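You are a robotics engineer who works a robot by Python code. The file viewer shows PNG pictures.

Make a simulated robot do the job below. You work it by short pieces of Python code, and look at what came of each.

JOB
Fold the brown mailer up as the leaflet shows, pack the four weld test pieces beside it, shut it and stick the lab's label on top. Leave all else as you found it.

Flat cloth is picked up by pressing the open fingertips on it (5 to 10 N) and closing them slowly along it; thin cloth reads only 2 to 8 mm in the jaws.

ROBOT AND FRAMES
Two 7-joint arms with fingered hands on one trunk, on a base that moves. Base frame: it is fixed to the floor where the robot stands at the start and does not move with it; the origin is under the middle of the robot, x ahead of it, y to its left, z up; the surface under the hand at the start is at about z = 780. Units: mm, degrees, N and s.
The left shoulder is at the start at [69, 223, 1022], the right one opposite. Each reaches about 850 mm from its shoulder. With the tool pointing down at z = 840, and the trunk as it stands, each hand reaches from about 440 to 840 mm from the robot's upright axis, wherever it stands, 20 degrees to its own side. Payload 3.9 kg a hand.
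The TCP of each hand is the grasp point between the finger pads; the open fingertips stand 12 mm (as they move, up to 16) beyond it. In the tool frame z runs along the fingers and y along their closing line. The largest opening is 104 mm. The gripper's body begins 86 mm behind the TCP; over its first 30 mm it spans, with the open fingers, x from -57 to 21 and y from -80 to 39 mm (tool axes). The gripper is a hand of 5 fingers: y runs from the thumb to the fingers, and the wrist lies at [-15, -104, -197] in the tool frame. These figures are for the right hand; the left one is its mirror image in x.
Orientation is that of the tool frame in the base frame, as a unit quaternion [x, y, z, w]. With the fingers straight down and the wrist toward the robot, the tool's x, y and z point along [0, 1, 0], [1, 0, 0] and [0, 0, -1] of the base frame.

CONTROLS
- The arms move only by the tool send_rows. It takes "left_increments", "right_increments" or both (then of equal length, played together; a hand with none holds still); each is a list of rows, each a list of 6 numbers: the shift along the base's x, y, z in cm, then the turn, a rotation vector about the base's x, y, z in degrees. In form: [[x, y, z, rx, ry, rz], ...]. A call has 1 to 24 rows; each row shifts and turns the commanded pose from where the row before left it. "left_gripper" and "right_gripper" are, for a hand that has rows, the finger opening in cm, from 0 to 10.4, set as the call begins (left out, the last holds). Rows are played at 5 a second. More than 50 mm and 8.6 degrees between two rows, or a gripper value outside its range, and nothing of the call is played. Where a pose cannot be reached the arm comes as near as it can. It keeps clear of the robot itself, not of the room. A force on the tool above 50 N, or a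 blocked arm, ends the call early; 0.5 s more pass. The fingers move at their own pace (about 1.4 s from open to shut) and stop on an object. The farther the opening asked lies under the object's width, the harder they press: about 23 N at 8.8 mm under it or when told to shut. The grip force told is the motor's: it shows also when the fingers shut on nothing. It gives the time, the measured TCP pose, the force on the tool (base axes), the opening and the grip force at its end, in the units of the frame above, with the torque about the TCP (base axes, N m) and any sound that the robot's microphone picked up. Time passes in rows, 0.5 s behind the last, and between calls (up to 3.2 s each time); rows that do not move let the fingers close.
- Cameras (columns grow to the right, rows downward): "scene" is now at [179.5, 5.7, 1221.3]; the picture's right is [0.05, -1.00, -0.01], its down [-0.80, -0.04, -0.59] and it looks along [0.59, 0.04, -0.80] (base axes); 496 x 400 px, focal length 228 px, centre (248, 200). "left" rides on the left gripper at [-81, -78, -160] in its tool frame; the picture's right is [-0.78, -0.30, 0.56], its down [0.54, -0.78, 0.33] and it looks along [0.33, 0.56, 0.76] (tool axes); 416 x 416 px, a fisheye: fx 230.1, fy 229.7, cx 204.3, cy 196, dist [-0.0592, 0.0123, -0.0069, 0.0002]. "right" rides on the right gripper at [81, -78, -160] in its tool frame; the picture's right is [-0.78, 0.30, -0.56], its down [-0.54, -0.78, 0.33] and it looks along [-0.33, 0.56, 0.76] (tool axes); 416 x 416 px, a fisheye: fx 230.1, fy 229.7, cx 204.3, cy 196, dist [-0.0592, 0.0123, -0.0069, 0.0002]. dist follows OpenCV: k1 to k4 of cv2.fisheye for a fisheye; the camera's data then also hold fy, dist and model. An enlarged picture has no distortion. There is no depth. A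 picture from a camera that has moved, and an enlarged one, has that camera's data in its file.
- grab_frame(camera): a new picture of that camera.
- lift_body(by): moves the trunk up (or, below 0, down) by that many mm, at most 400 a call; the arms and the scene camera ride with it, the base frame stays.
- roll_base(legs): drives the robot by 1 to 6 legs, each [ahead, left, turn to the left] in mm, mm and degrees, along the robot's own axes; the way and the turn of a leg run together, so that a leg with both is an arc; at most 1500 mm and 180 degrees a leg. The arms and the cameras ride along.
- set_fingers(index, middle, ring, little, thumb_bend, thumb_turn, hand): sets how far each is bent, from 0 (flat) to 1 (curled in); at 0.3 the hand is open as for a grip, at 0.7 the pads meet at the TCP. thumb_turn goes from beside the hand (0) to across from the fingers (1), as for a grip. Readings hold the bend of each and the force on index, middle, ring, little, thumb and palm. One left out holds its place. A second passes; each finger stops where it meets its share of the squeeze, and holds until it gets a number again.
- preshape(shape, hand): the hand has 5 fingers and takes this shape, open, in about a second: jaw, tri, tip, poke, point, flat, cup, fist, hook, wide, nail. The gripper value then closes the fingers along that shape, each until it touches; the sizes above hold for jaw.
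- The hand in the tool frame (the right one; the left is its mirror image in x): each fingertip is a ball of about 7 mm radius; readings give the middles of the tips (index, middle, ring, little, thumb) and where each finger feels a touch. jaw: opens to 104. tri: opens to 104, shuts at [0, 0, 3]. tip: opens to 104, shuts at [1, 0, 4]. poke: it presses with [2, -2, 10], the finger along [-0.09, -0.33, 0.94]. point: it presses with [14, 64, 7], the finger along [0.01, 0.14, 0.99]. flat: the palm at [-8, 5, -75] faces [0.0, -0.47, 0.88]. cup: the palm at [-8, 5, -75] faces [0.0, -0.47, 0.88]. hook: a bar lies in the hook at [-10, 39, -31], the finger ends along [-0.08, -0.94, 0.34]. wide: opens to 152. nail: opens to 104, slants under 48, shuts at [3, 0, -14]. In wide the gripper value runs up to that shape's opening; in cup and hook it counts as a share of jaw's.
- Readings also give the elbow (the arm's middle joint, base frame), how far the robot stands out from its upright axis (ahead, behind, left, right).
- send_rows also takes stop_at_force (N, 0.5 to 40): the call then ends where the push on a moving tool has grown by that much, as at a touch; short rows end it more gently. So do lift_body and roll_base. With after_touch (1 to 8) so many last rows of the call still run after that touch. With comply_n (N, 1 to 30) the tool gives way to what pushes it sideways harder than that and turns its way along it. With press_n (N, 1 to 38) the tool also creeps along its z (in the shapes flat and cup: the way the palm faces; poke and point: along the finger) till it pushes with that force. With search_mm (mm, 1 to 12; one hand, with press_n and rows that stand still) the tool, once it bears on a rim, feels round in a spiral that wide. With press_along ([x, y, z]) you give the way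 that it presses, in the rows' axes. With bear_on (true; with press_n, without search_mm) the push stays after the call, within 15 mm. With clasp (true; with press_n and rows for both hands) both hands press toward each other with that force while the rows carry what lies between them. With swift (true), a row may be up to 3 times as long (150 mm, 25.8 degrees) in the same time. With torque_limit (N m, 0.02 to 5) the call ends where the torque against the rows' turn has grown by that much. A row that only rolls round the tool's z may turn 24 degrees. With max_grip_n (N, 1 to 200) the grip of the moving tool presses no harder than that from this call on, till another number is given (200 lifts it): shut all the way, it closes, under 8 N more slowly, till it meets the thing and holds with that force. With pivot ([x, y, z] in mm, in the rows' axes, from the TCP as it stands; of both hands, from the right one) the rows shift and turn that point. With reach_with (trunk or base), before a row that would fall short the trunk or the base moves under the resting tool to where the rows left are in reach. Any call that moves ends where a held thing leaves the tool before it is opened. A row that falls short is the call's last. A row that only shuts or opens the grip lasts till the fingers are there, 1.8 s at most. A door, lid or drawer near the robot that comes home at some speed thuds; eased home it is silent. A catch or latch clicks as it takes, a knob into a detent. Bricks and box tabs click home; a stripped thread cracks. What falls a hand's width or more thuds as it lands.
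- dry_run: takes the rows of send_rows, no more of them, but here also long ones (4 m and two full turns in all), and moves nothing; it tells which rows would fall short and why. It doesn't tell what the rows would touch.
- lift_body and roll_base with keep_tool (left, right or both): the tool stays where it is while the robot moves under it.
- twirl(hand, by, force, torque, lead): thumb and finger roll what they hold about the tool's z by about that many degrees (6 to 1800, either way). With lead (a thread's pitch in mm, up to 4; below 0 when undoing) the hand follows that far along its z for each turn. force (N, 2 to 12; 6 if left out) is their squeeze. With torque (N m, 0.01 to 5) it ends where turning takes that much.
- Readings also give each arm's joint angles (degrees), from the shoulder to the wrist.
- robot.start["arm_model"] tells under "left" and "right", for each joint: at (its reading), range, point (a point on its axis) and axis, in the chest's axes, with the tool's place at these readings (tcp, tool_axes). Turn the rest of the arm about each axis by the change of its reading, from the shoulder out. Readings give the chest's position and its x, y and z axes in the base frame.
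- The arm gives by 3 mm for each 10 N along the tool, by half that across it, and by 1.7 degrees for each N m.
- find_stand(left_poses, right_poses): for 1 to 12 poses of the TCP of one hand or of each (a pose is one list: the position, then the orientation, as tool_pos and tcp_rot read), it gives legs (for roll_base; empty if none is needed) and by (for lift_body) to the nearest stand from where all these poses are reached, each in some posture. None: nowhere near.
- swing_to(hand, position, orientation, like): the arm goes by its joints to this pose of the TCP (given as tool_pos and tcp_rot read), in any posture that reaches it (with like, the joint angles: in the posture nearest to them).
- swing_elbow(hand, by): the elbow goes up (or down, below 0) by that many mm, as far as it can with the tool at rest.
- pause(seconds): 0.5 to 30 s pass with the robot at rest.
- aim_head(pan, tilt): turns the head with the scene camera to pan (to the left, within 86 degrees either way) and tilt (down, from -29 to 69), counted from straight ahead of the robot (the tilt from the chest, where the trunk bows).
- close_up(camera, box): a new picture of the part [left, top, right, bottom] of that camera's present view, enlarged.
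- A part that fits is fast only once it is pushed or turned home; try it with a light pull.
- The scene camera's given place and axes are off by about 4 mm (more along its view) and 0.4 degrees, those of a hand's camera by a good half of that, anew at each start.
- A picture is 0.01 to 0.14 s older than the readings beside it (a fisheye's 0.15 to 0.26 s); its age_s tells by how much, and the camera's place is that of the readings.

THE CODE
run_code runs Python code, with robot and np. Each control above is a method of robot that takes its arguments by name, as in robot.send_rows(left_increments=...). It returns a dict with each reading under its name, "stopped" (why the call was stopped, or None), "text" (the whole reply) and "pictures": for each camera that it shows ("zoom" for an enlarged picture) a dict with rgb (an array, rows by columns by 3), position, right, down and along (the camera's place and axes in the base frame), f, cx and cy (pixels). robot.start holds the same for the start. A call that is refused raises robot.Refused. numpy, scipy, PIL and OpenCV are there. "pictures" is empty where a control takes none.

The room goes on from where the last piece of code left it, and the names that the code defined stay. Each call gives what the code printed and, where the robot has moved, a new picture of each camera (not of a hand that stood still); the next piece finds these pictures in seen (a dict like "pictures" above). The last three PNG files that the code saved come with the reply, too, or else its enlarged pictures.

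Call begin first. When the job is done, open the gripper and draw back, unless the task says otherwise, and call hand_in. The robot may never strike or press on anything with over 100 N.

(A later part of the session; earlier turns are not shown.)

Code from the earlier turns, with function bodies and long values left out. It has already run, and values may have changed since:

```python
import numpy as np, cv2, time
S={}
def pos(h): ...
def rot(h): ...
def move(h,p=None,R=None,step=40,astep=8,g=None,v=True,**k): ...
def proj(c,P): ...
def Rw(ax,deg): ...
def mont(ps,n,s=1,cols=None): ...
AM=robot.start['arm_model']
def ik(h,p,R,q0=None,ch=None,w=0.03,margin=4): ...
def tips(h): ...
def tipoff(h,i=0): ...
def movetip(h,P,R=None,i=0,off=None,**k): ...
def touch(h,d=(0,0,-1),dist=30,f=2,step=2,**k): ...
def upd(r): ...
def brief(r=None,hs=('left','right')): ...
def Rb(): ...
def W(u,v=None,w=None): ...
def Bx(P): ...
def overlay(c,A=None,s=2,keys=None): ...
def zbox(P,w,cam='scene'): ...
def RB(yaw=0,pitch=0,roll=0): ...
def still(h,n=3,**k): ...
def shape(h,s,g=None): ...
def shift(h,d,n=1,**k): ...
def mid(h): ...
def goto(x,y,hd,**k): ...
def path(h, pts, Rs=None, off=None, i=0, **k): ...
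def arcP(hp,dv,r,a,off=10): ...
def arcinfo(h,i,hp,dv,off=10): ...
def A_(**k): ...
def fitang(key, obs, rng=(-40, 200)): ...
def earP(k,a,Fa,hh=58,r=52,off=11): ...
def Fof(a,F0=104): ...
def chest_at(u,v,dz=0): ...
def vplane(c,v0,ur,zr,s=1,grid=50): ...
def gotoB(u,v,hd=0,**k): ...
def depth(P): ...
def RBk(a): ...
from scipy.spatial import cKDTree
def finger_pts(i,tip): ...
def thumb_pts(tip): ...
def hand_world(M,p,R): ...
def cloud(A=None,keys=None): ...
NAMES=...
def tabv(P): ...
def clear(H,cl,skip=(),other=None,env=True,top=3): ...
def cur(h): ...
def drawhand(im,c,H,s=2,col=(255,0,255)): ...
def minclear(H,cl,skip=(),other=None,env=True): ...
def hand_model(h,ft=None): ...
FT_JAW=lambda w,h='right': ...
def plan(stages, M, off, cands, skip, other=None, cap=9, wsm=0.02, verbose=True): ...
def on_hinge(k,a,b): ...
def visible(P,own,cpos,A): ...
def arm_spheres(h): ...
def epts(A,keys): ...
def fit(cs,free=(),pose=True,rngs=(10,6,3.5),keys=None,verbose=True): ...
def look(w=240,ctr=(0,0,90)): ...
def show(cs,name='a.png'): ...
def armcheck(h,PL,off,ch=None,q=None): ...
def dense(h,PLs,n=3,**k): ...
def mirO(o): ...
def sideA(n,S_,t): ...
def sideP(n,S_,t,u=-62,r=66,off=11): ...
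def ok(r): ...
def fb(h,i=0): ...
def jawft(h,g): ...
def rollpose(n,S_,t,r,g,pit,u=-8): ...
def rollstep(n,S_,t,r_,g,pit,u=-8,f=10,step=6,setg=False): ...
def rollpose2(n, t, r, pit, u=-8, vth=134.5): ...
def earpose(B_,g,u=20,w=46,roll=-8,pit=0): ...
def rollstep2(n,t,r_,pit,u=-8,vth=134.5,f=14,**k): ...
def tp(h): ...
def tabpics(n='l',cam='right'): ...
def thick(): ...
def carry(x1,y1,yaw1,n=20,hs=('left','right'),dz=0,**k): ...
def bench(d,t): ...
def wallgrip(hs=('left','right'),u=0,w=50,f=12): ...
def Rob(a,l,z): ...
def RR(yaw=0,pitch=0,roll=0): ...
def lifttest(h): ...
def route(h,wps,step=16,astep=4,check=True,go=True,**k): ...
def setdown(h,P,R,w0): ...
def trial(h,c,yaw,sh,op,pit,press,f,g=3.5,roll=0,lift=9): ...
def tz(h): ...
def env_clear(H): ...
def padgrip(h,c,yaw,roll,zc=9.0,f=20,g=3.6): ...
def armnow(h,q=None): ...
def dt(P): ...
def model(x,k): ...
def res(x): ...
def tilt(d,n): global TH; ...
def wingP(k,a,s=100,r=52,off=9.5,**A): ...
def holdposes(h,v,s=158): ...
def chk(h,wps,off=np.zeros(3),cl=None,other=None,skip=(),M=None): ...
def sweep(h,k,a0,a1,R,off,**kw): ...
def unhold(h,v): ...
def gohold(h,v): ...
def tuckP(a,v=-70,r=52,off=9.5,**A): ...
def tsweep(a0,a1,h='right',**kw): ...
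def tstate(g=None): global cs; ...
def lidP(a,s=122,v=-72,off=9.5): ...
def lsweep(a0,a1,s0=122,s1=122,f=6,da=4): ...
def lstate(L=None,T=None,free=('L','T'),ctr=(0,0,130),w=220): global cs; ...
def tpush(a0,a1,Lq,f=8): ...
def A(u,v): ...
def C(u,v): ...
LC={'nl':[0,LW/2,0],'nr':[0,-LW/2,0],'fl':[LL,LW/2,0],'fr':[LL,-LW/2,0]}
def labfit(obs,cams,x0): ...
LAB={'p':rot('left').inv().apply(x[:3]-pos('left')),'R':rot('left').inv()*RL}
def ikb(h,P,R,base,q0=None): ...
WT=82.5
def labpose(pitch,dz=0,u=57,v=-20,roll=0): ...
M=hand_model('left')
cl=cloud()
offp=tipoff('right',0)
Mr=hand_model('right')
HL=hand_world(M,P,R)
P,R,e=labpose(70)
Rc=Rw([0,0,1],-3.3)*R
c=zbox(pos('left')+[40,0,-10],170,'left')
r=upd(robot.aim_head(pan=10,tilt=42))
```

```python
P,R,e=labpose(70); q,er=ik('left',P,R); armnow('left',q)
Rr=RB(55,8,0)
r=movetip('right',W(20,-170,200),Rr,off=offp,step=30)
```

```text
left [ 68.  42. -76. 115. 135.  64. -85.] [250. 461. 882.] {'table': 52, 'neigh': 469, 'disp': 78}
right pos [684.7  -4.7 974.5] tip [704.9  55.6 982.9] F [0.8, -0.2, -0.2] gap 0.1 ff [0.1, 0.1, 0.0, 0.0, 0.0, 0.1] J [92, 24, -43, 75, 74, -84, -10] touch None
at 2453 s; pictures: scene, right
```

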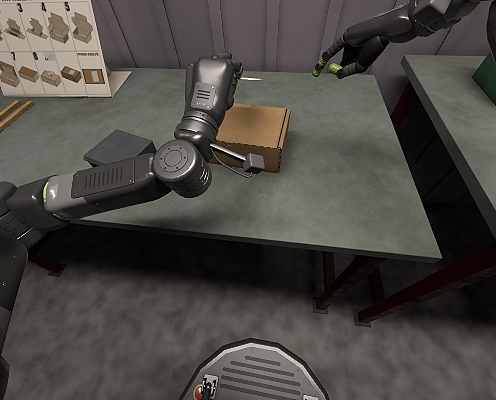

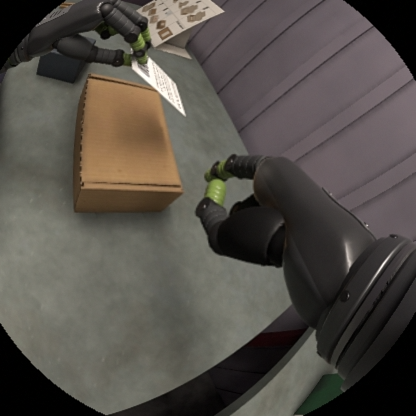

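```python
P,R,e=labpose(70,dz=25)
r=move('left',P,R,step=8,astep=2,stop_at_force=4)
def labnow():
    RL=rot('left')*LAB['R']; p=pos('left')+rot('left').apply(LAB['p'])
    return np.array([RL.apply(LC[k])+p for k in ('nl','nr','fr','fl')])
TG=np.array([W(-57,18,WT),W(-57,-58,WT),W(57,-58,WT),W(57,18,WT)])
def lov(c,s=1.6,extra=True):
    im=overlay(c,s=s) if extra else cv2.resize(np.array(c['rgb']).astype(np.uint8),None,fx=s,fy=s,interpolation=cv2.INTER_CUBIC)
    im=np.ascontiguousarray(im)
    for Q,col in((labnow(),(255,0,0)),(TG,(0,0,255))):
        for u,v in proj(c,Q): cv2.circle(im,(int(round((u+.5)*s-.5)),int(round((v+.5)*s-.5))),2,col,-1)
    return im
a=zbox(W(0,-20,90),120,'scene'); b=zbox(W(0,-20,90),190,'right'); c=zbox(W(0,-20,90),220,'left')
mont([lov(a),lov(b)],'a.png',1); mont([lov(c)],'b.png')
```

```text
left pos [635.5 199.  931.9] tip [641.  191.2 936.3] F [0.2, 0.1, 0.0] gap 0.2 ff [4.3, 5.8, 0.1, 0.0, 10.1, 0.0] J [70, 42, -74, 117, 139, 64, -89] touch [array([639.8, 189.9, 931.6]), array([638.9, 208.8, 930.2]), None, None, array([638.3, 200.6, 930.8])]
at 2456 s; pictures: scene, left, a.png, b.png
```

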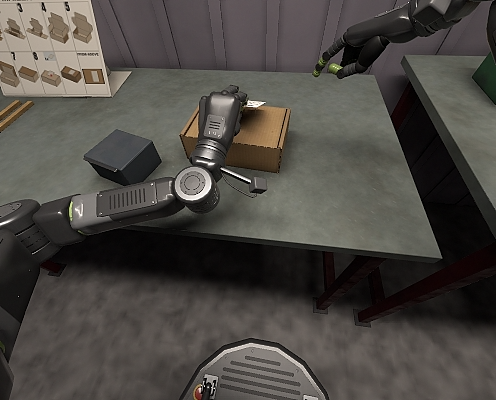

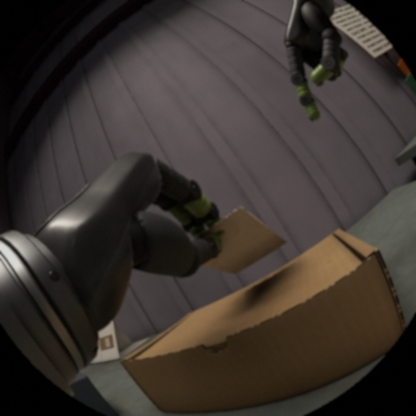

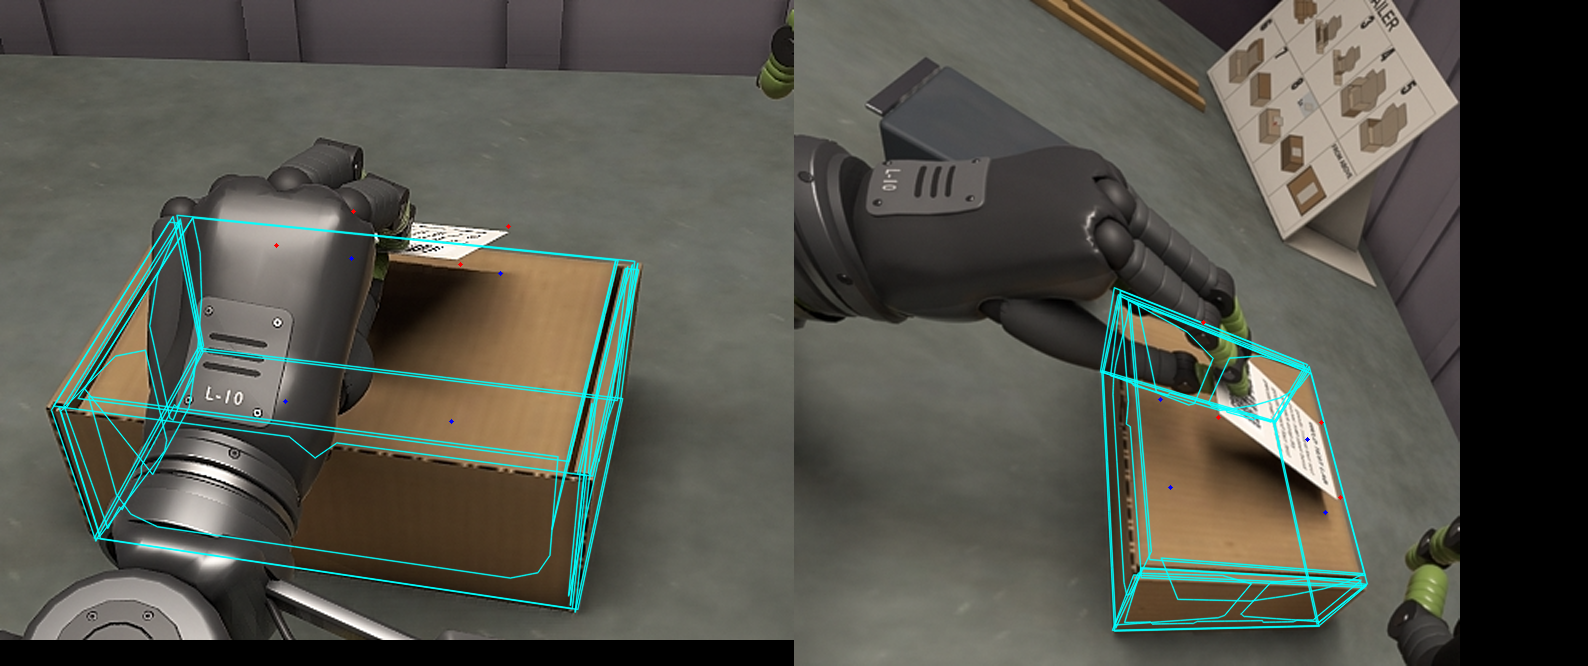

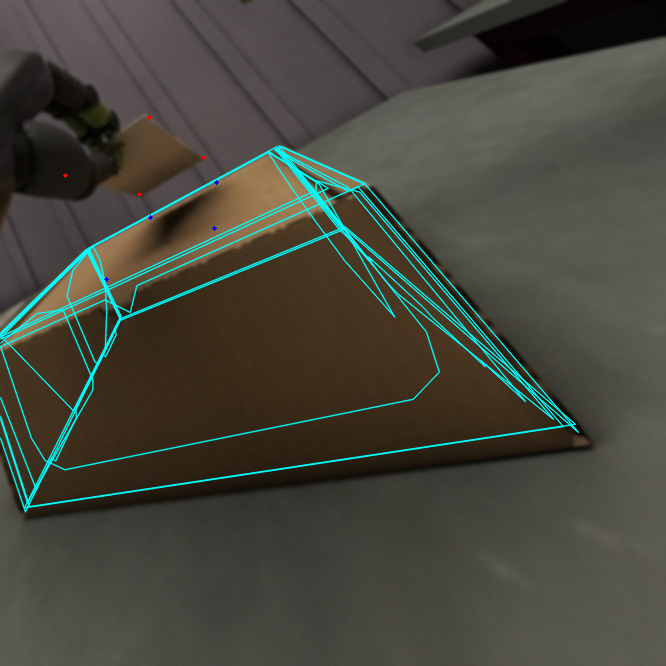

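```python
P,R,e=labpose(70,dz=-2)
r=move('left',P,R,step=3,astep=2,stop_at_force=3)
print(Bx(labnow()).round(1))
a=zbox(W(0,-20,90),90,'scene'); b=zbox(W(10,-20,90),110,'right'); c=zbox(W(10,-20,100),130,'left')
mont([lov(a,extra=False),lov(b,extra=False)],'a.png',1); mont([lov(c,extra=False)],'b.png')
```

```text
left pos [636.2 202.4 905.9] tip [641.7 194.6 910.2] F [0.4, 0.3, 0.5] gap 0.2 ff [4.3, 5.8, 0.1, 0.0, 9.9, 0.1] J [67, 42, -75, 115, 135, 63, -87] touch [array([640. , 193.8, 904.9]), array([640.4, 211.2, 904.9]), None, None, array([639. , 203.4, 905. ])]
[[-46.8  19.2 127.1]
 [-47.  -57.1 126.7]
 [ 57.7 -57.1  80.7]
 [ 57.9  19.2  81.1]]
at 2458 s; pictures: scene, left, a.png, b.png
```

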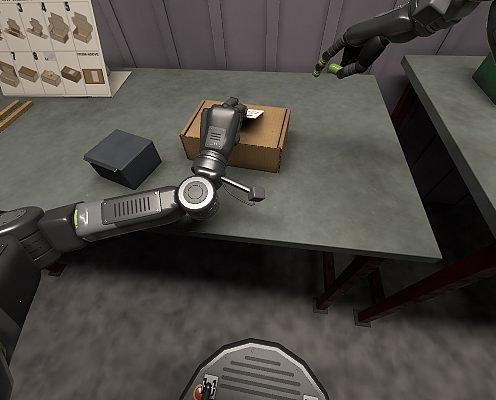

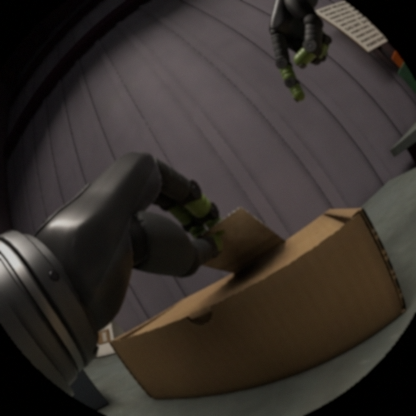

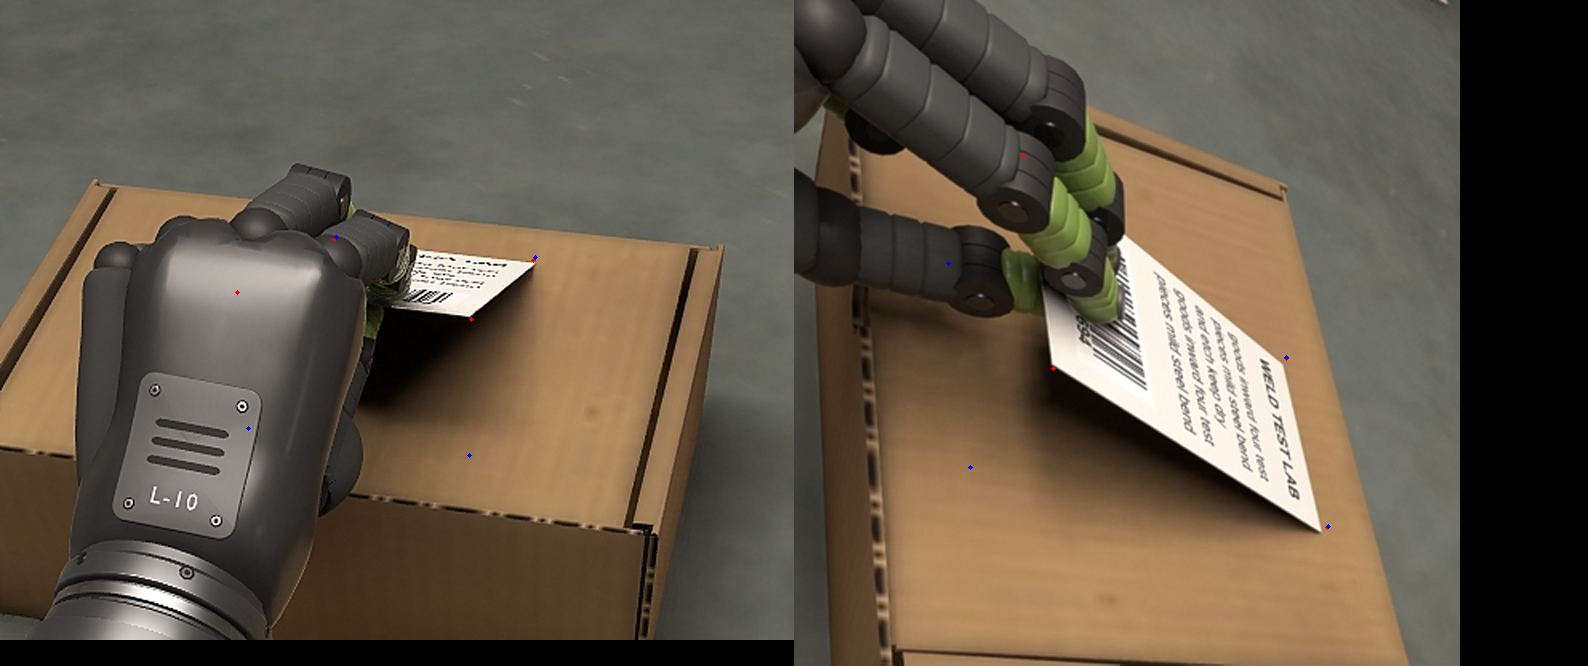

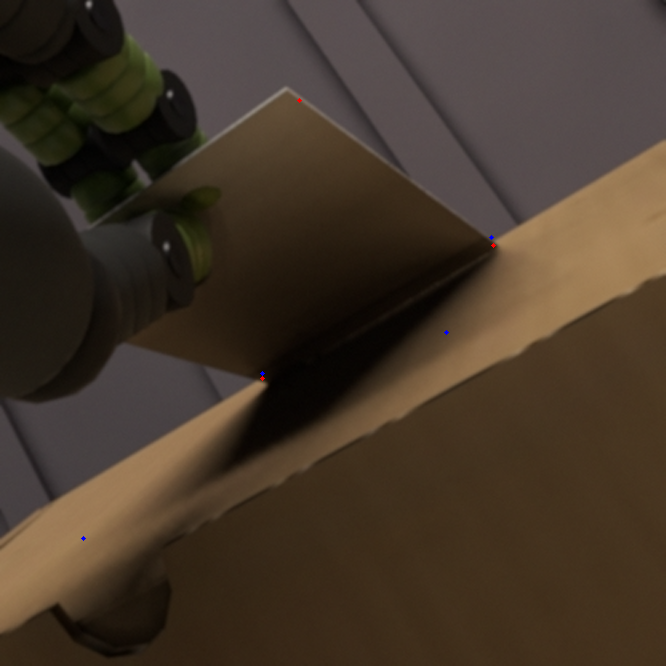

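```python
r=shift('left',Rb().apply([-1,-0.5,-5]),3,stop_at_force=3); brief(r,('left',))
HL=cur('left')
Rr=RB(55,8,0)
chk('right',[(W(47,-90,150),Rr),(W(47,-20,120),Rr),(W(47,-20,96),Rr)],off=offp,other=HL)
b=zbox(W(10,-20,90),110,'right'); c=zbox(W(10,-20,100),130,'left')
mont([lov(b,extra=False),lov(c,extra=False)],'a.png',1)
```

```text
left pos [635.9 203.5 900.4] tip [641.4 195.7 904.7] F [0.4, -0.3, 0.5] gap 0.2 ff [3.9, 6.0, 0.1, 0.0, 9.9, 0.0] J [67, 42, -75, 115, 134, 63, -86] touch [array([639.6, 195. , 899.9]), array([639.7, 213.1, 899. ]), None, None, array([637.9, 205.1, 900.4])]
[ 47. -90. 150.] [('i3-o_i3', 93.0), ('i3-o_i2', 137.7), ('i3-table', 145.8)] [ 91.  13. -48.  64.  68. -75. -11.] 0.0
[ 47. -20. 120.] [('t2-o_i3', 46.6), ('t3-o_i3', 59.9), ('i3-o_i3', 81.8)] [ 91.   4. -51.  57.  64. -69.  -9.] 0.0
[ 47. -20.  96.] [('i3-L', 6.1), ('i2-L', 20.6), ('t2-o_i3', 43.1)] [ 88.   5. -52.  58.  64. -67. -10.] 0.0
at 2459 s; pictures: scene, left, a.png
```

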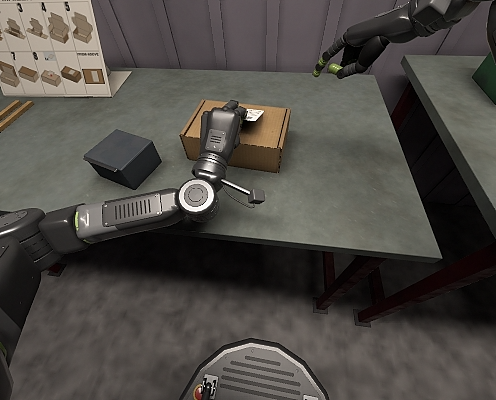

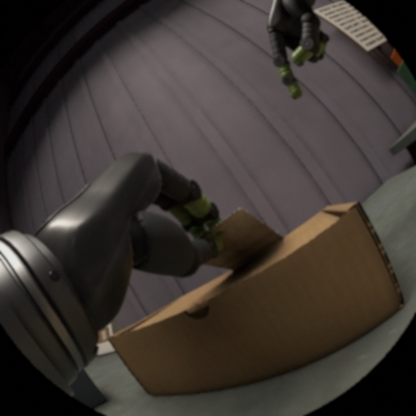

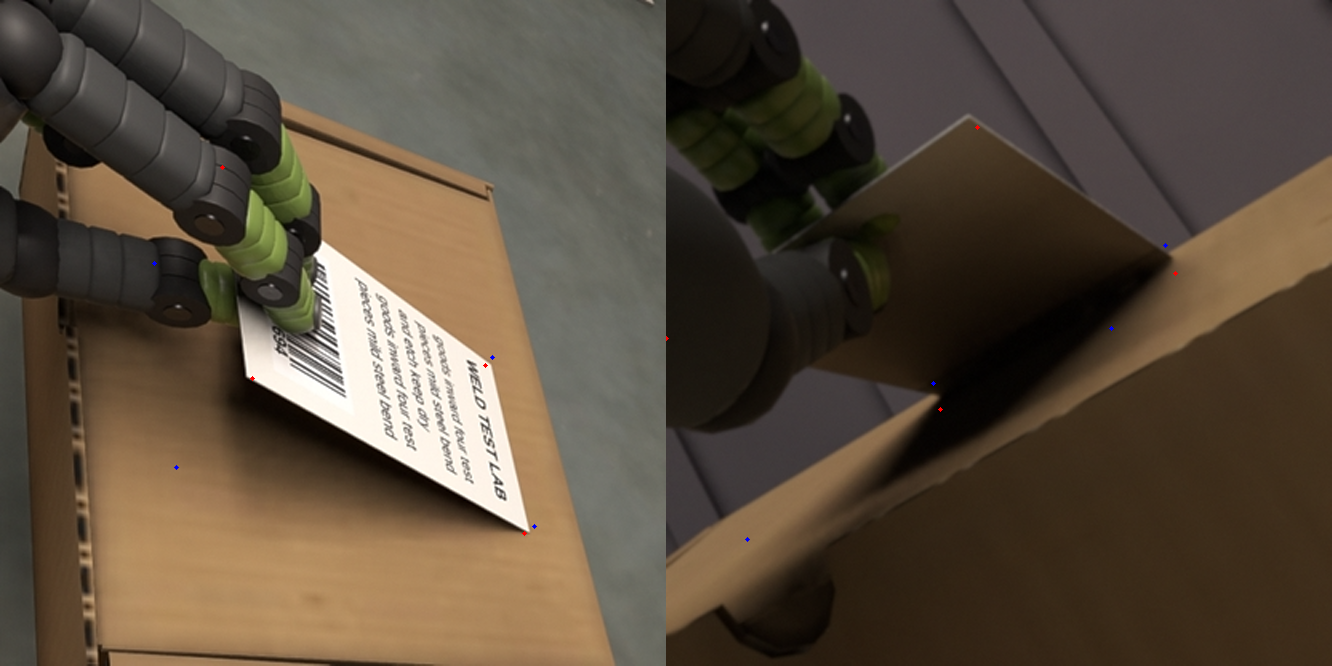

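```python
movetip('right',W(47,-90,150),Rr,off=offp,step=25,v=False)
movetip('right',W(47,-20,125),Rr,off=offp,step=15,v=False)
movetip('right',W(47,-20,103),Rr,off=offp,step=6,v=False)
print(Bx(tips('right')[0]).round(1))
a=zbox(W(20,-20,90),70,'scene'); b=zbox(W(30,-20,90),150,'right'); c=zbox(W(10,-20,100),130,'left')
mont([lov(a,extra=False),lov(b,extra=False)],'a.png',1); mont([lov(c,extra=False)],'b.png')
```

```text
[ 46.2 -20.9 100.9]
at 2464 s; pictures: scene, right, a.png, b.png
```

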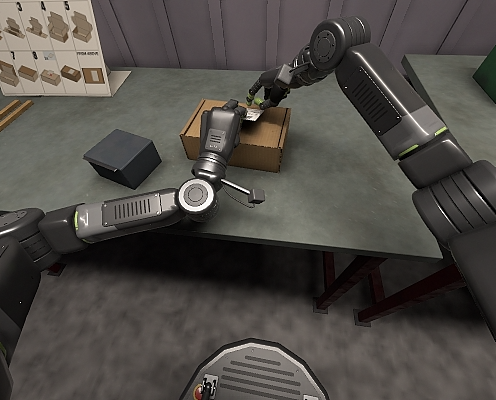

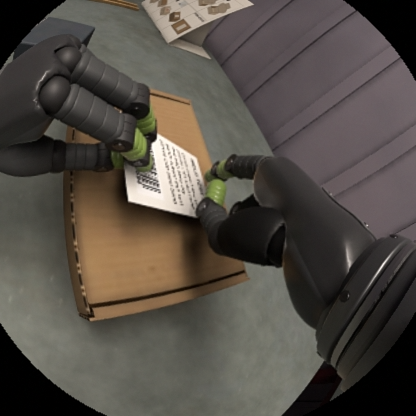

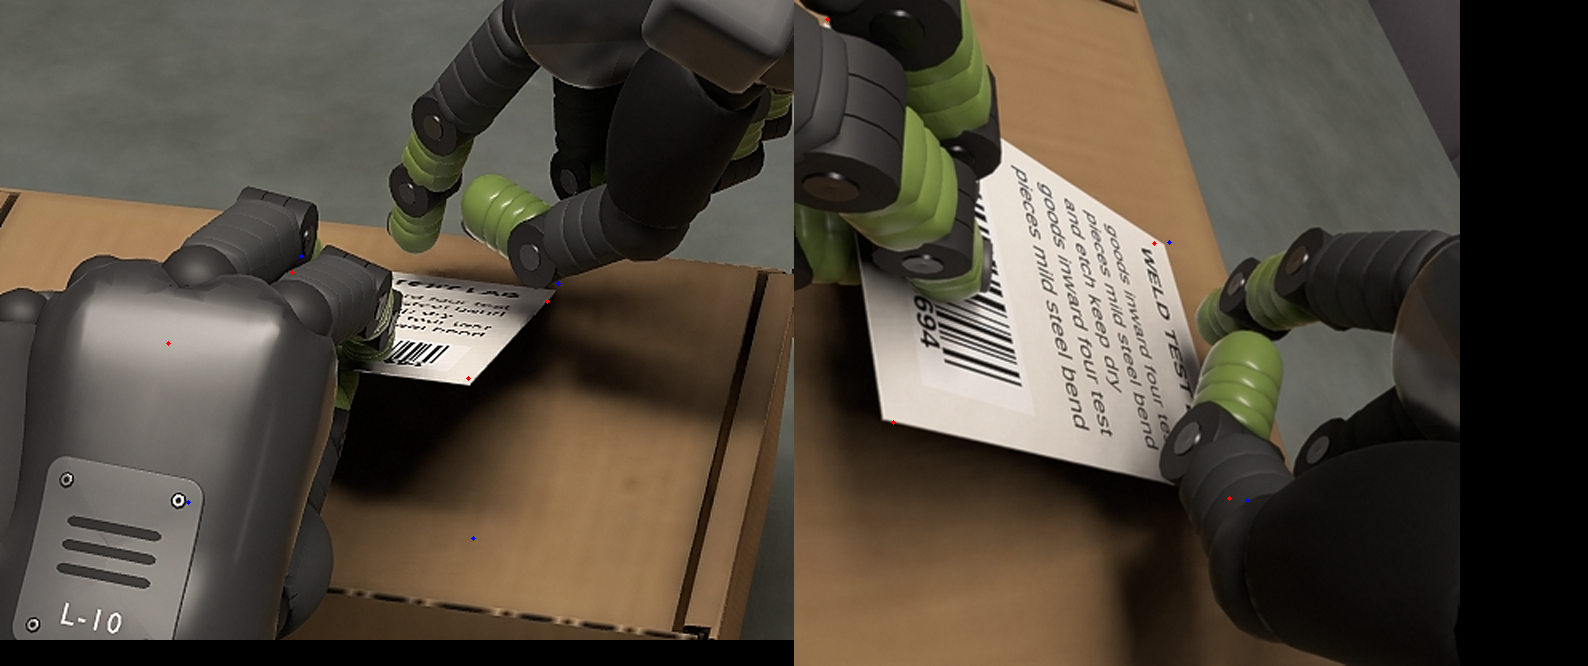

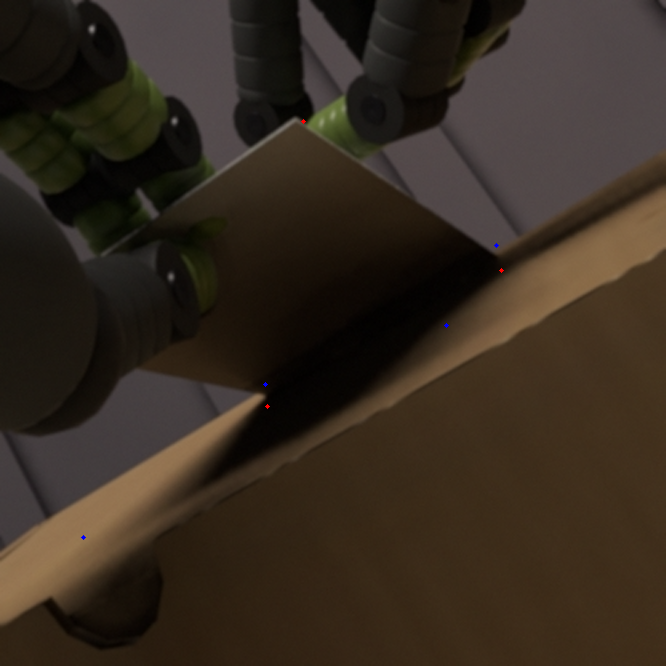

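```python
H=cur('right'); Q=Bx(H[:,:3]) if H.ndim==1 else np.array([Bx(x) for x in H[:,:3]])
Q[:,2]-=10
us,vs=np.meshgrid(np.linspace(-48,58,54),np.linspace(-57,19,39)); Lp=np.c_[us.ravel(),vs.ravel(),80+(58-us.ravel())*np.tan(np.radians(21))]
d=cKDTree(Lp).query(Q)[0]-H[:,3]
res={}
for dd,n in zip(d,H[:,4]): res[NAMES[int(n)]]=min(res.get(NAMES[int(n)],99),round(dd,1))
print(sorted(res.items(),key=lambda x:x[1])[:5])
```

```text
[('i3', np.float64(-1.0)), ('t2', np.float64(7.5)), ('t3', np.float64(7.5)), ('i2', np.float64(12.9)), ('m1', np.float64(25.5))]
at 2464 s; pictures: none, as the robot has not moved
```

```python
Rr=RB(58,2,0)
movetip('right',W(47.5,-20,102),Rr,off=offp,step=6,astep=2,v=False)
print(Bx(tips('right')[0]).round(1),S['right_joint angles'])
r=touch('right',(0,0,-1),16,1.5,1); brief(r)
print(Bx(tips('right')[0]).round(1))
a=zbox(W(20,-20,90),70,'scene'); b=zbox(W(30,-20,90),150,'right')
mont([lov(a,extra=False),lov(b,extra=False)],'a.png',1)
```

```text
[ 48.2 -18.  103. ] [94.0, 0.3, -51.7, 47.2, 66.8, -72.5, -15.8]
  | stopped in row 16 (right hand): the force on the tool changed by as much as was asked; the commanded pose now lies on the row's line, as far along as the tool got
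left pos [635.1 204.1 901.9] tip [640.7 196.3 906.2] F [-0.7, -1.2, 0.1] gap 0.2 ff [3.4, 6.2, 0.0, 0.0, 9.5, 0.0] J [67, 42, -75, 115, 134, 63, -86] touch [array([638.6, 195.2, 901.1]), array([638.4, 213.4, 901.2]), None, None, array([638.1, 205.6, 900.6])]
right pos [707.5 148.8 869.2] tip [724.9 210.5 872. ] F [-0.4, 0.6, 0.1] gap 96.0 ff [1.0, 0.0, 0.1, 0.1, 0.0, 0.0] J [92, 1, -52, 48, 66, -71, -16] touch [array([722.4, 211.1, 867.1]), None, None, None, None]
[ 49.7 -18.4  88.7]
at 2469 s; pictures: scene, right, a.png
```

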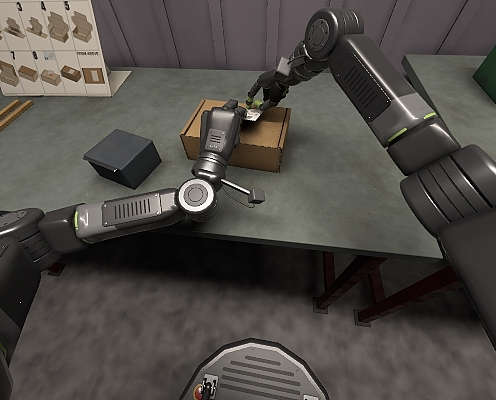

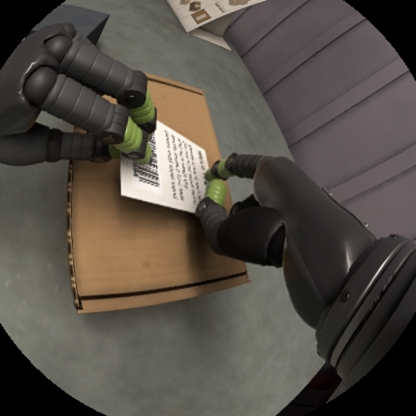

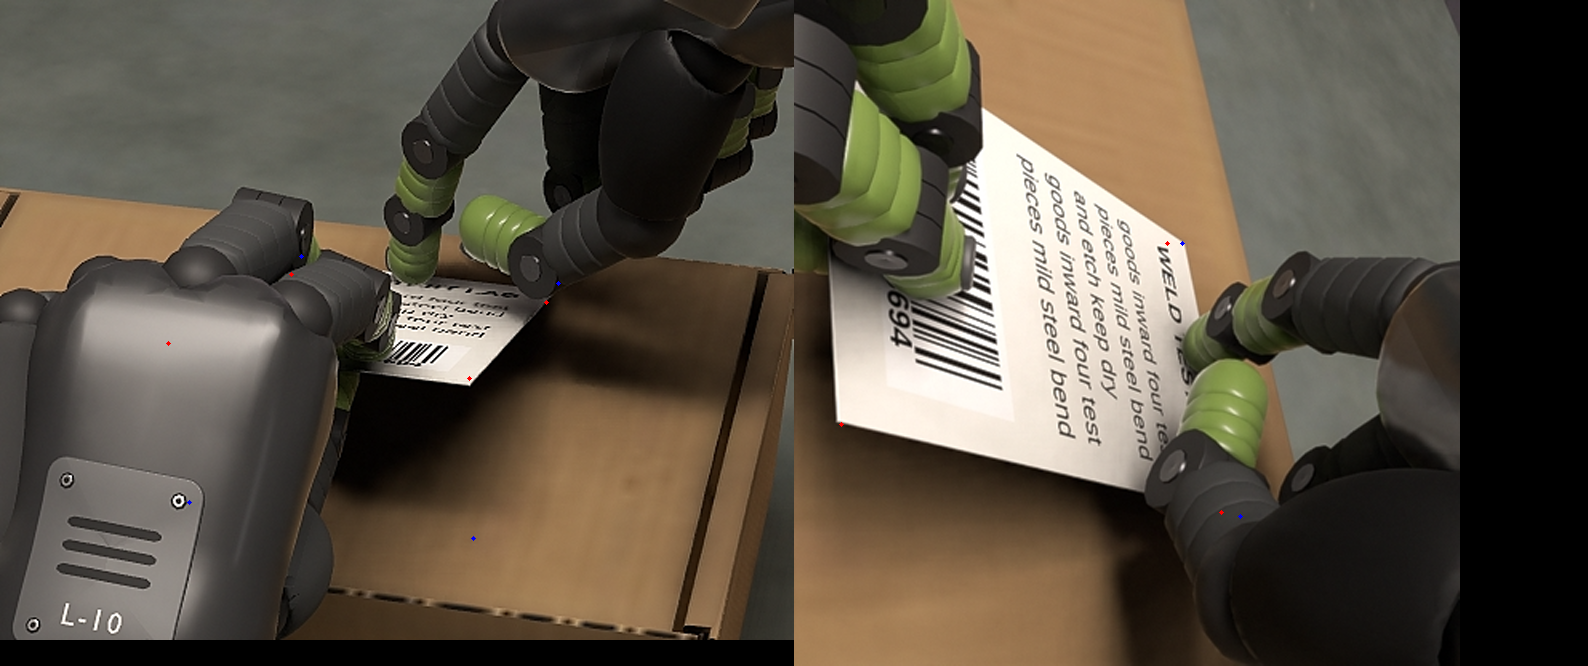

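```python
r=still('right',5,press_n=2.5,press_along=[0,0,-1],bear_on=True); brief(r,('right',))
print(Bx(tips('right')[0]).round(1))
r=still('left',5,left_gripper=1.4); brief(r)
print(np.round([Bx(t) for t in tips('left')]))
M=hand_model('left'); offt=tipoff('left',4)
for pt,u,w in [(70,-42,105),(66,-44,100),(62,-46,96),(60,-48,94),(60,-70,94),(60,-100,100)]:
    R_=RB(0,pt,0); print(pt,u,w,clear(hand_world(M,W(u,-20,w)-R_.apply(offt),R_),cl,other=cur('right'),top=4))
a=zbox(W(0,-20,90),70,'scene'); b=zbox(W(0,-20,90),190,'right')
mont([lov(a,extra=False),lov(b,extra=False)],'a.png',1)
```

```text
right pos [706.6 148.5 869.4] tip [724.  210.2 872.3] F [0.8, 0.6, 2.8] gap 0.0 ff [2.4, 0.0, 0.0, 0.1, 0.0, 0.0] J [92, 1, -52, 48, 66, -71, -16] touch [array([722.1, 210.9, 867.3]), None, None, None, None]
[ 48.8 -18.6  89. ]
left pos [634.5 202.4 900.9] tip [643.7 194.3 911.9] F [0.4, 0.6, -0.4] gap 12.8 ff [0.0, 0.1, 0.1, 0.0, 0.2, 0.1] J [67, 42, -75, 115, 134, 63, -86] touch None
right pos [706.6 149.7 869.4] tip [723.  210.5 872.4] F [-1.0, -0.3, 3.0] gap 95.9 ff [2.7, 0.0, 0.0, 0.0, 0.0, 0.0] J [92, 1, -52, 48, 66, -71, -16] touch [array([721.3, 211.5, 866.9]), None, None, None, None]
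[[ -32.  -29.  129.]
 [ -32.  -12.  130.]
 [ -96.    6.  132.]
 [-100.   16.  133.]
 [ -42.  -19.  102.]]
70 -42 105 [('t3-L', 12.8), ('t2-L', 17.3), ('wrist-table', 38.9), ('i3-o_t2', 44.9)]
66 -44 100 [('t3-L', 7.7), ('t2-L', 13.7), ('i3-o_t2', 43.8), ('wrist-table', 49.2)]
62 -46 96 [('t3-L', 3.7), ('t2-L', 11.1), ('i3-o_t2', 43.3), ('wrist-table', 60.6)]
60 -48 94 [('t3-L', 1.7), ('t2-L', 9.7), ('i3-o_t2', 44.1), ('wrist-table', 66.2)]
60 -70 94 [('t3-L', 1.4), ('t2-F', 16.1), ('t3-F', 16.6), ('i3-o_t2', 63.3)]
60 -100 100 [('t3-F', 20.6), ('wrist-table', 77.6), ('i1-o_cam', 89.6), ('l1-disp', 176.3)]
at 2472 s; pictures: scene, left, a.png
```

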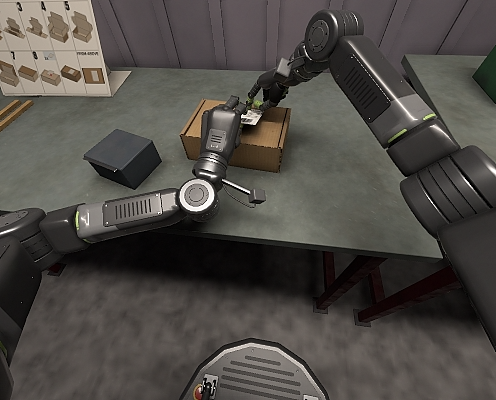

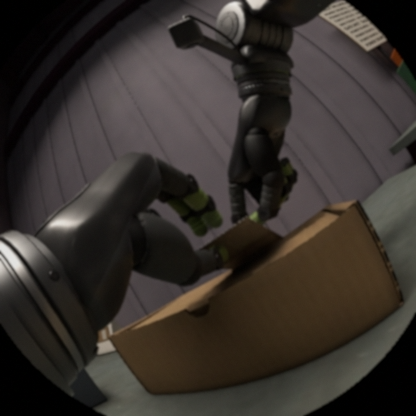

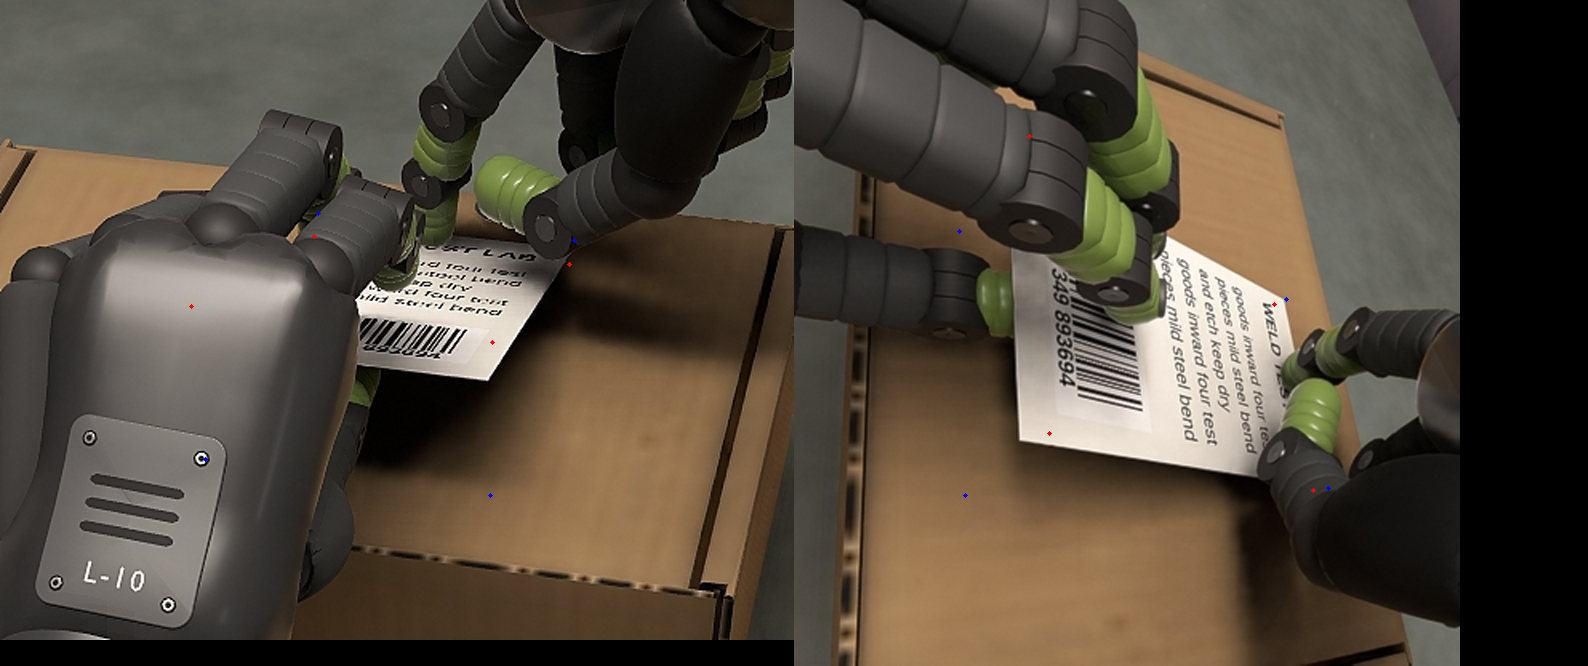

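```python
R_=RB(0,67,0)
r=movetip('left',W(-45,-19,96),R_,off=offt,step=2,astep=1,stop_at_force=3,v=False); print(r.get('stopped'),Bx(tips('left')[4]).round(1),S['right_force'],S['right_finger forces'])
r=movetip('left',W(-78,-19,96),R_,off=offt,step=2,astep=1,stop_at_force=3,v=False); print(r.get('stopped'),Bx(tips('left')[4]).round(1),S['right_force'],S['right_finger forces'],Bx(tips('right')[0]).round(1))
a=zbox(W(0,-20,90),80,'scene'); b=zbox(W(0,-20,90),200,'right')
mont([lov(a,extra=False),lov(b,extra=False)],'a.png',1)
```

```text
None [-45.6 -18.   97. ] [-0.2, 0.4, 1.6] [1.8, 0.0, 0.0, 0.0, 0.0, 0.0]
None [-76.9 -21.1  94.4] [-0.5, -0.1, 1.6] [2.4, 0.0, 0.1, 0.1, 0.0, 0.0] [ 47.8 -19.2  86.2]
at 2478 s; pictures: scene, right, left, a.png
```

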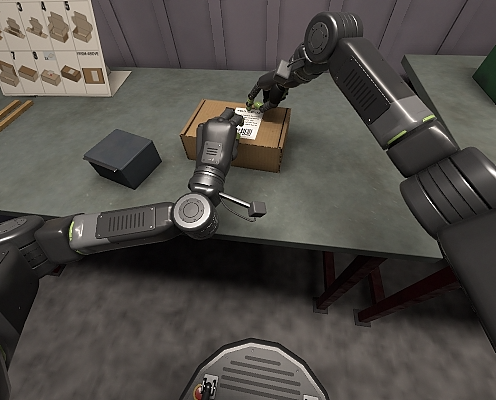

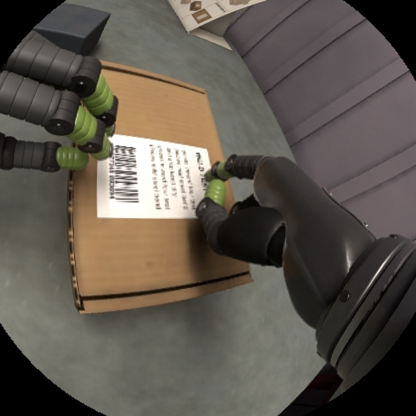

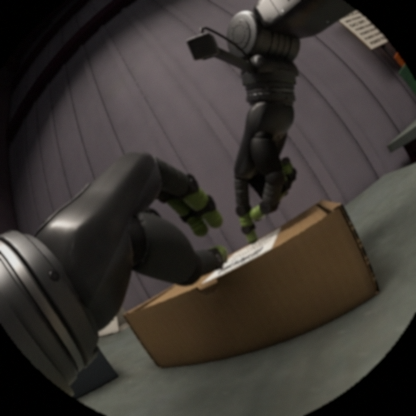

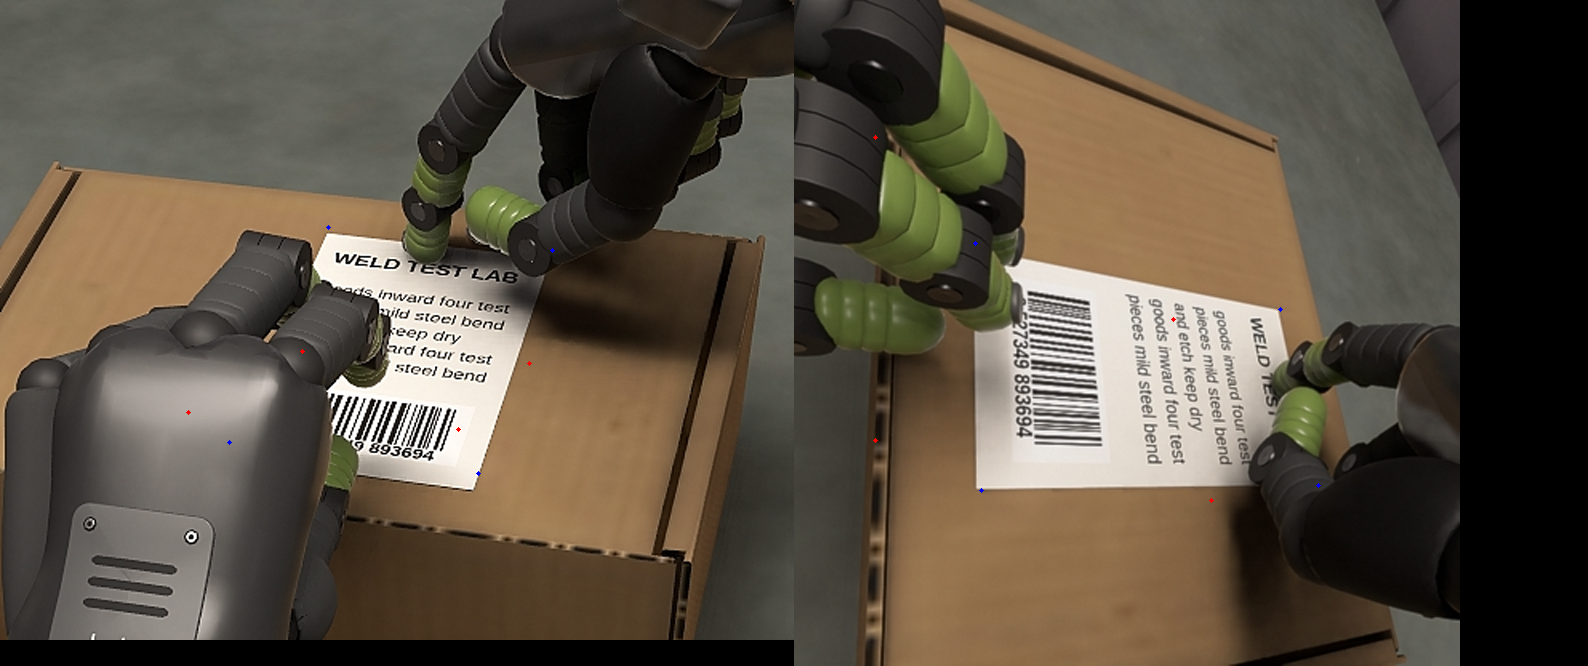

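```python
r=move('left',pos('left')+Rb().apply([-25,0,50]),None,step=12,v=False)
r=move('left',[570,330,1010],RB(-10,60,0),step=25,astep=4); armnow('left')
def presslab(u,v,f=6,n=5,R=None):
    R=Rr if R is None else R
    if Bx(tips('right')[0])[2]<94: shift('right',[0,0,12],2)
    movetip('right',W(u,v,97),R,off=offp,step=15,astep=4,v=False)
    r=touch('right',(0,0,-1),18,1.5,1.5); w0=Bx(tips('right')[0])
    r=still('right',n,press_n=f,press_along=[0,0,-1]); w1=Bx(tips('right')[0])
    print((u,v),w0.round(1),w1.round(1),S['right_force'],S['right_finger forces'],r.get('stopped'),r.get('heard'))
    shift('right',[0,0,13],2)
presslab(0,-20,6,7)
a=zbox(W(0,-20,90),110,'scene'); b=zbox(W(0,-20,90),220,'right')
mont([a,b],'a.png',1.5)
```

```text
left pos [ 573.3  330.6 1009.3] tip [ 583.   321.5 1019.1] F [-0.3, 0.0, -0.2] gap 12.7 ff [0.1, 0.1, 0.0, 0.0, 0.1, 0.0] J [122, 77, -112, 128, 164, 38, -72] touch None
left [ 122.   77. -112.  128.  164.   38.  -72.] [ 113.  553. 1042.] {'table': 192, 'neigh': 604, 'disp': 137}
(0, -20) [  1.  -18.2  85. ] [  0.2 -18.9  85.2] [-1.0, -1.1, 5.5] [5.5, 0.1, 0.0, 0.0, 0.0, 0.0] None None
at 2489 s; pictures: scene, right, left, a.png
```

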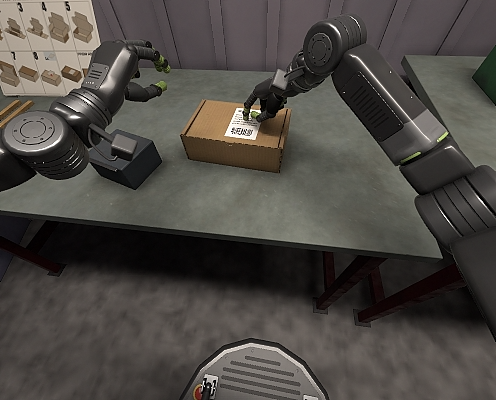

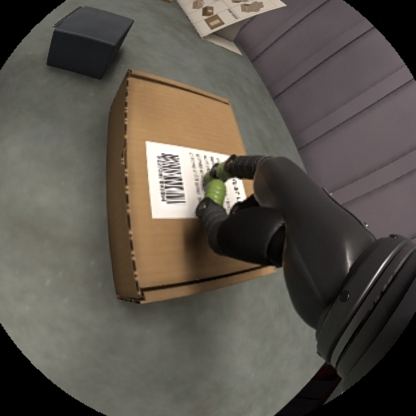

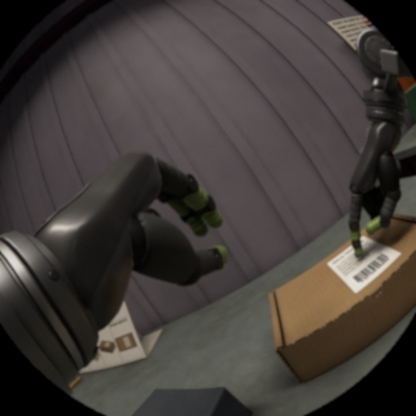

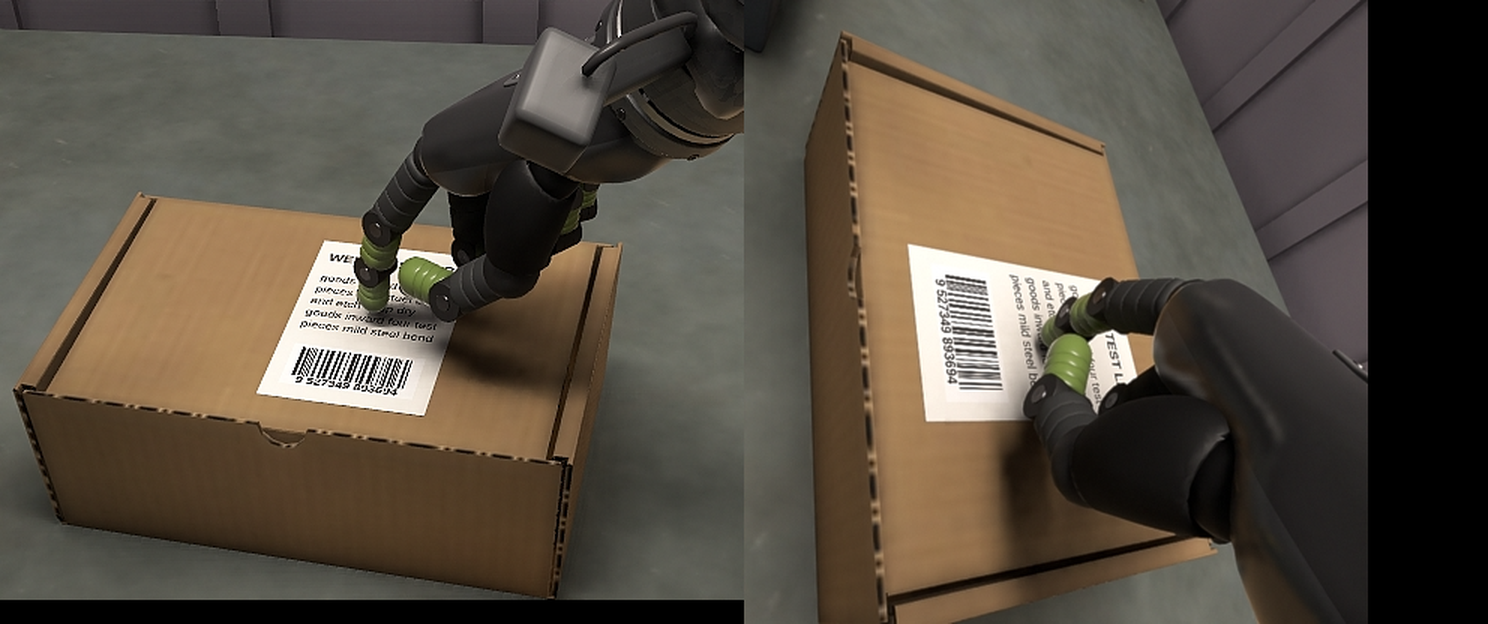

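```python
Rr=RB(52,8,0)
pts=[(0,-20),(24,-20),(47,-20),(47,8),(24,8),(0,8),(-24,8),(-48,8),(-48,-20),(-24,-20),(-48,-48),(-24,-48),(0,-48),(24,-48),(47,-48)]
for u,v in pts: presslab(u,v,8,7)
movetip('right',W(10,-120,170),Rr,off=offp,step=20,v=False)
a=zbox(W(0,0,70),120,'scene'); b=zbox(W(0,-20,80),220,'right')
mont([a,b],'a.png',1.5)
```

```text
(0, -20) [  0.7 -17.9  83.7] [  0.3 -17.4  82.3] [-0.3, -1.2, 6.6] [6.9, 0.0, 0.1, 0.0, 0.0, 0.0] None None
(24, -20) [ 24.2 -20.   85.4] [ 26.  -18.4  84.4] [-1.0, -1.5, 6.3] [7.1, 0.1, 0.1, 0.0, 0.0, 0.0] None None
(47, -20) [ 47.4 -20.3  86.6] [ 45.4 -20.   83.2] [-0.6, -1.7, 8.4] [7.9, 0.1, 0.0, 0.1, 0.0, 0.0] None None
(47, 8) [45.6  8.2 85.8] [47.2  9.  85. ] [-0.1, -1.2, 8.4] [7.7, 0.1, 0.0, 0.0, 0.0, 0.1] None None
(24, 8) [21.6  8.4 84.5] [21.7 10.8 83.5] [-1.3, -2.5, 7.0] [7.6, 0.1, 0.0, 0.0, 0.0, 0.0] None None
(0, 8) [ 2.9  9.8 85.1] [ 1.2 11.5 83.6] [-0.9, -1.9, 9.1] [8.7, 0.0, 0.1, 0.0, 0.1, 0.0] None None
(-24, 8) [-24.4   8.8  83.6] [-24.7   8.2  82. ] [-0.8, -1.4, 7.6] [7.7, 0.0, 0.1, 0.1, 0.0, 0.0] None None
(-48, 8) [-49.7   9.7  82.9] [-48.1  10.3  81. ] [0.6, -2.2, 7.7] [7.9, 0.0, 0.1, 0.1, 0.0, 0.0] None None
(-48, -20) [-46.8 -20.   82.9] [-46.7 -19.9  81.5] [-1.3, -1.0, 7.4] [7.2, 0.0, 0.0, 0.0, 0.0, 0.1] None None
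(-24, -20) [-24.8 -20.1  82.2] [-24.5 -19.2  82.4] [-0.7, -1.8, 7.7] [7.6, 0.0, 0.0, 0.1, 0.0, 0.1] None None
(-48, -48) [-48.7 -48.4  82.6] [-47.2 -47.3  81.4] [-0.2, -1.7, 6.6] [7.2, 0.0, 0.0, 0.0, 0.0, 0.1] None None
(-24, -48) [-25.1 -46.3  82. ] [-24.4 -46.6  81.1] [-0.2, -1.8, 5.8] [6.9, 0.0, 0.1, 0.0, 0.0, 0.0] None None
(0, -48) [  0.2 -48.4  82.7] [  0.1 -47.6  82.4] [-1.5, -0.3, 6.3] [6.6, 0.0, 0.0, 0.0, 0.0, 0.0] None None
(24, -48) [ 24.2 -46.6  85.6] [ 24.2 -46.6  83.7] [-0.6, -0.7, 7.0] [6.6, 0.1, 0.1, 0.0, 0.1, 0.0] None None
(47, -48) [ 47.4 -47.2  85.7] [ 47.1 -47.9  84.7] [-0.1, -0.6, 6.3] [7.2, 0.0, 0.0, 0.0, 0.0, 0.1] None None
at 2596 s; pictures: scene, right, a.png
```

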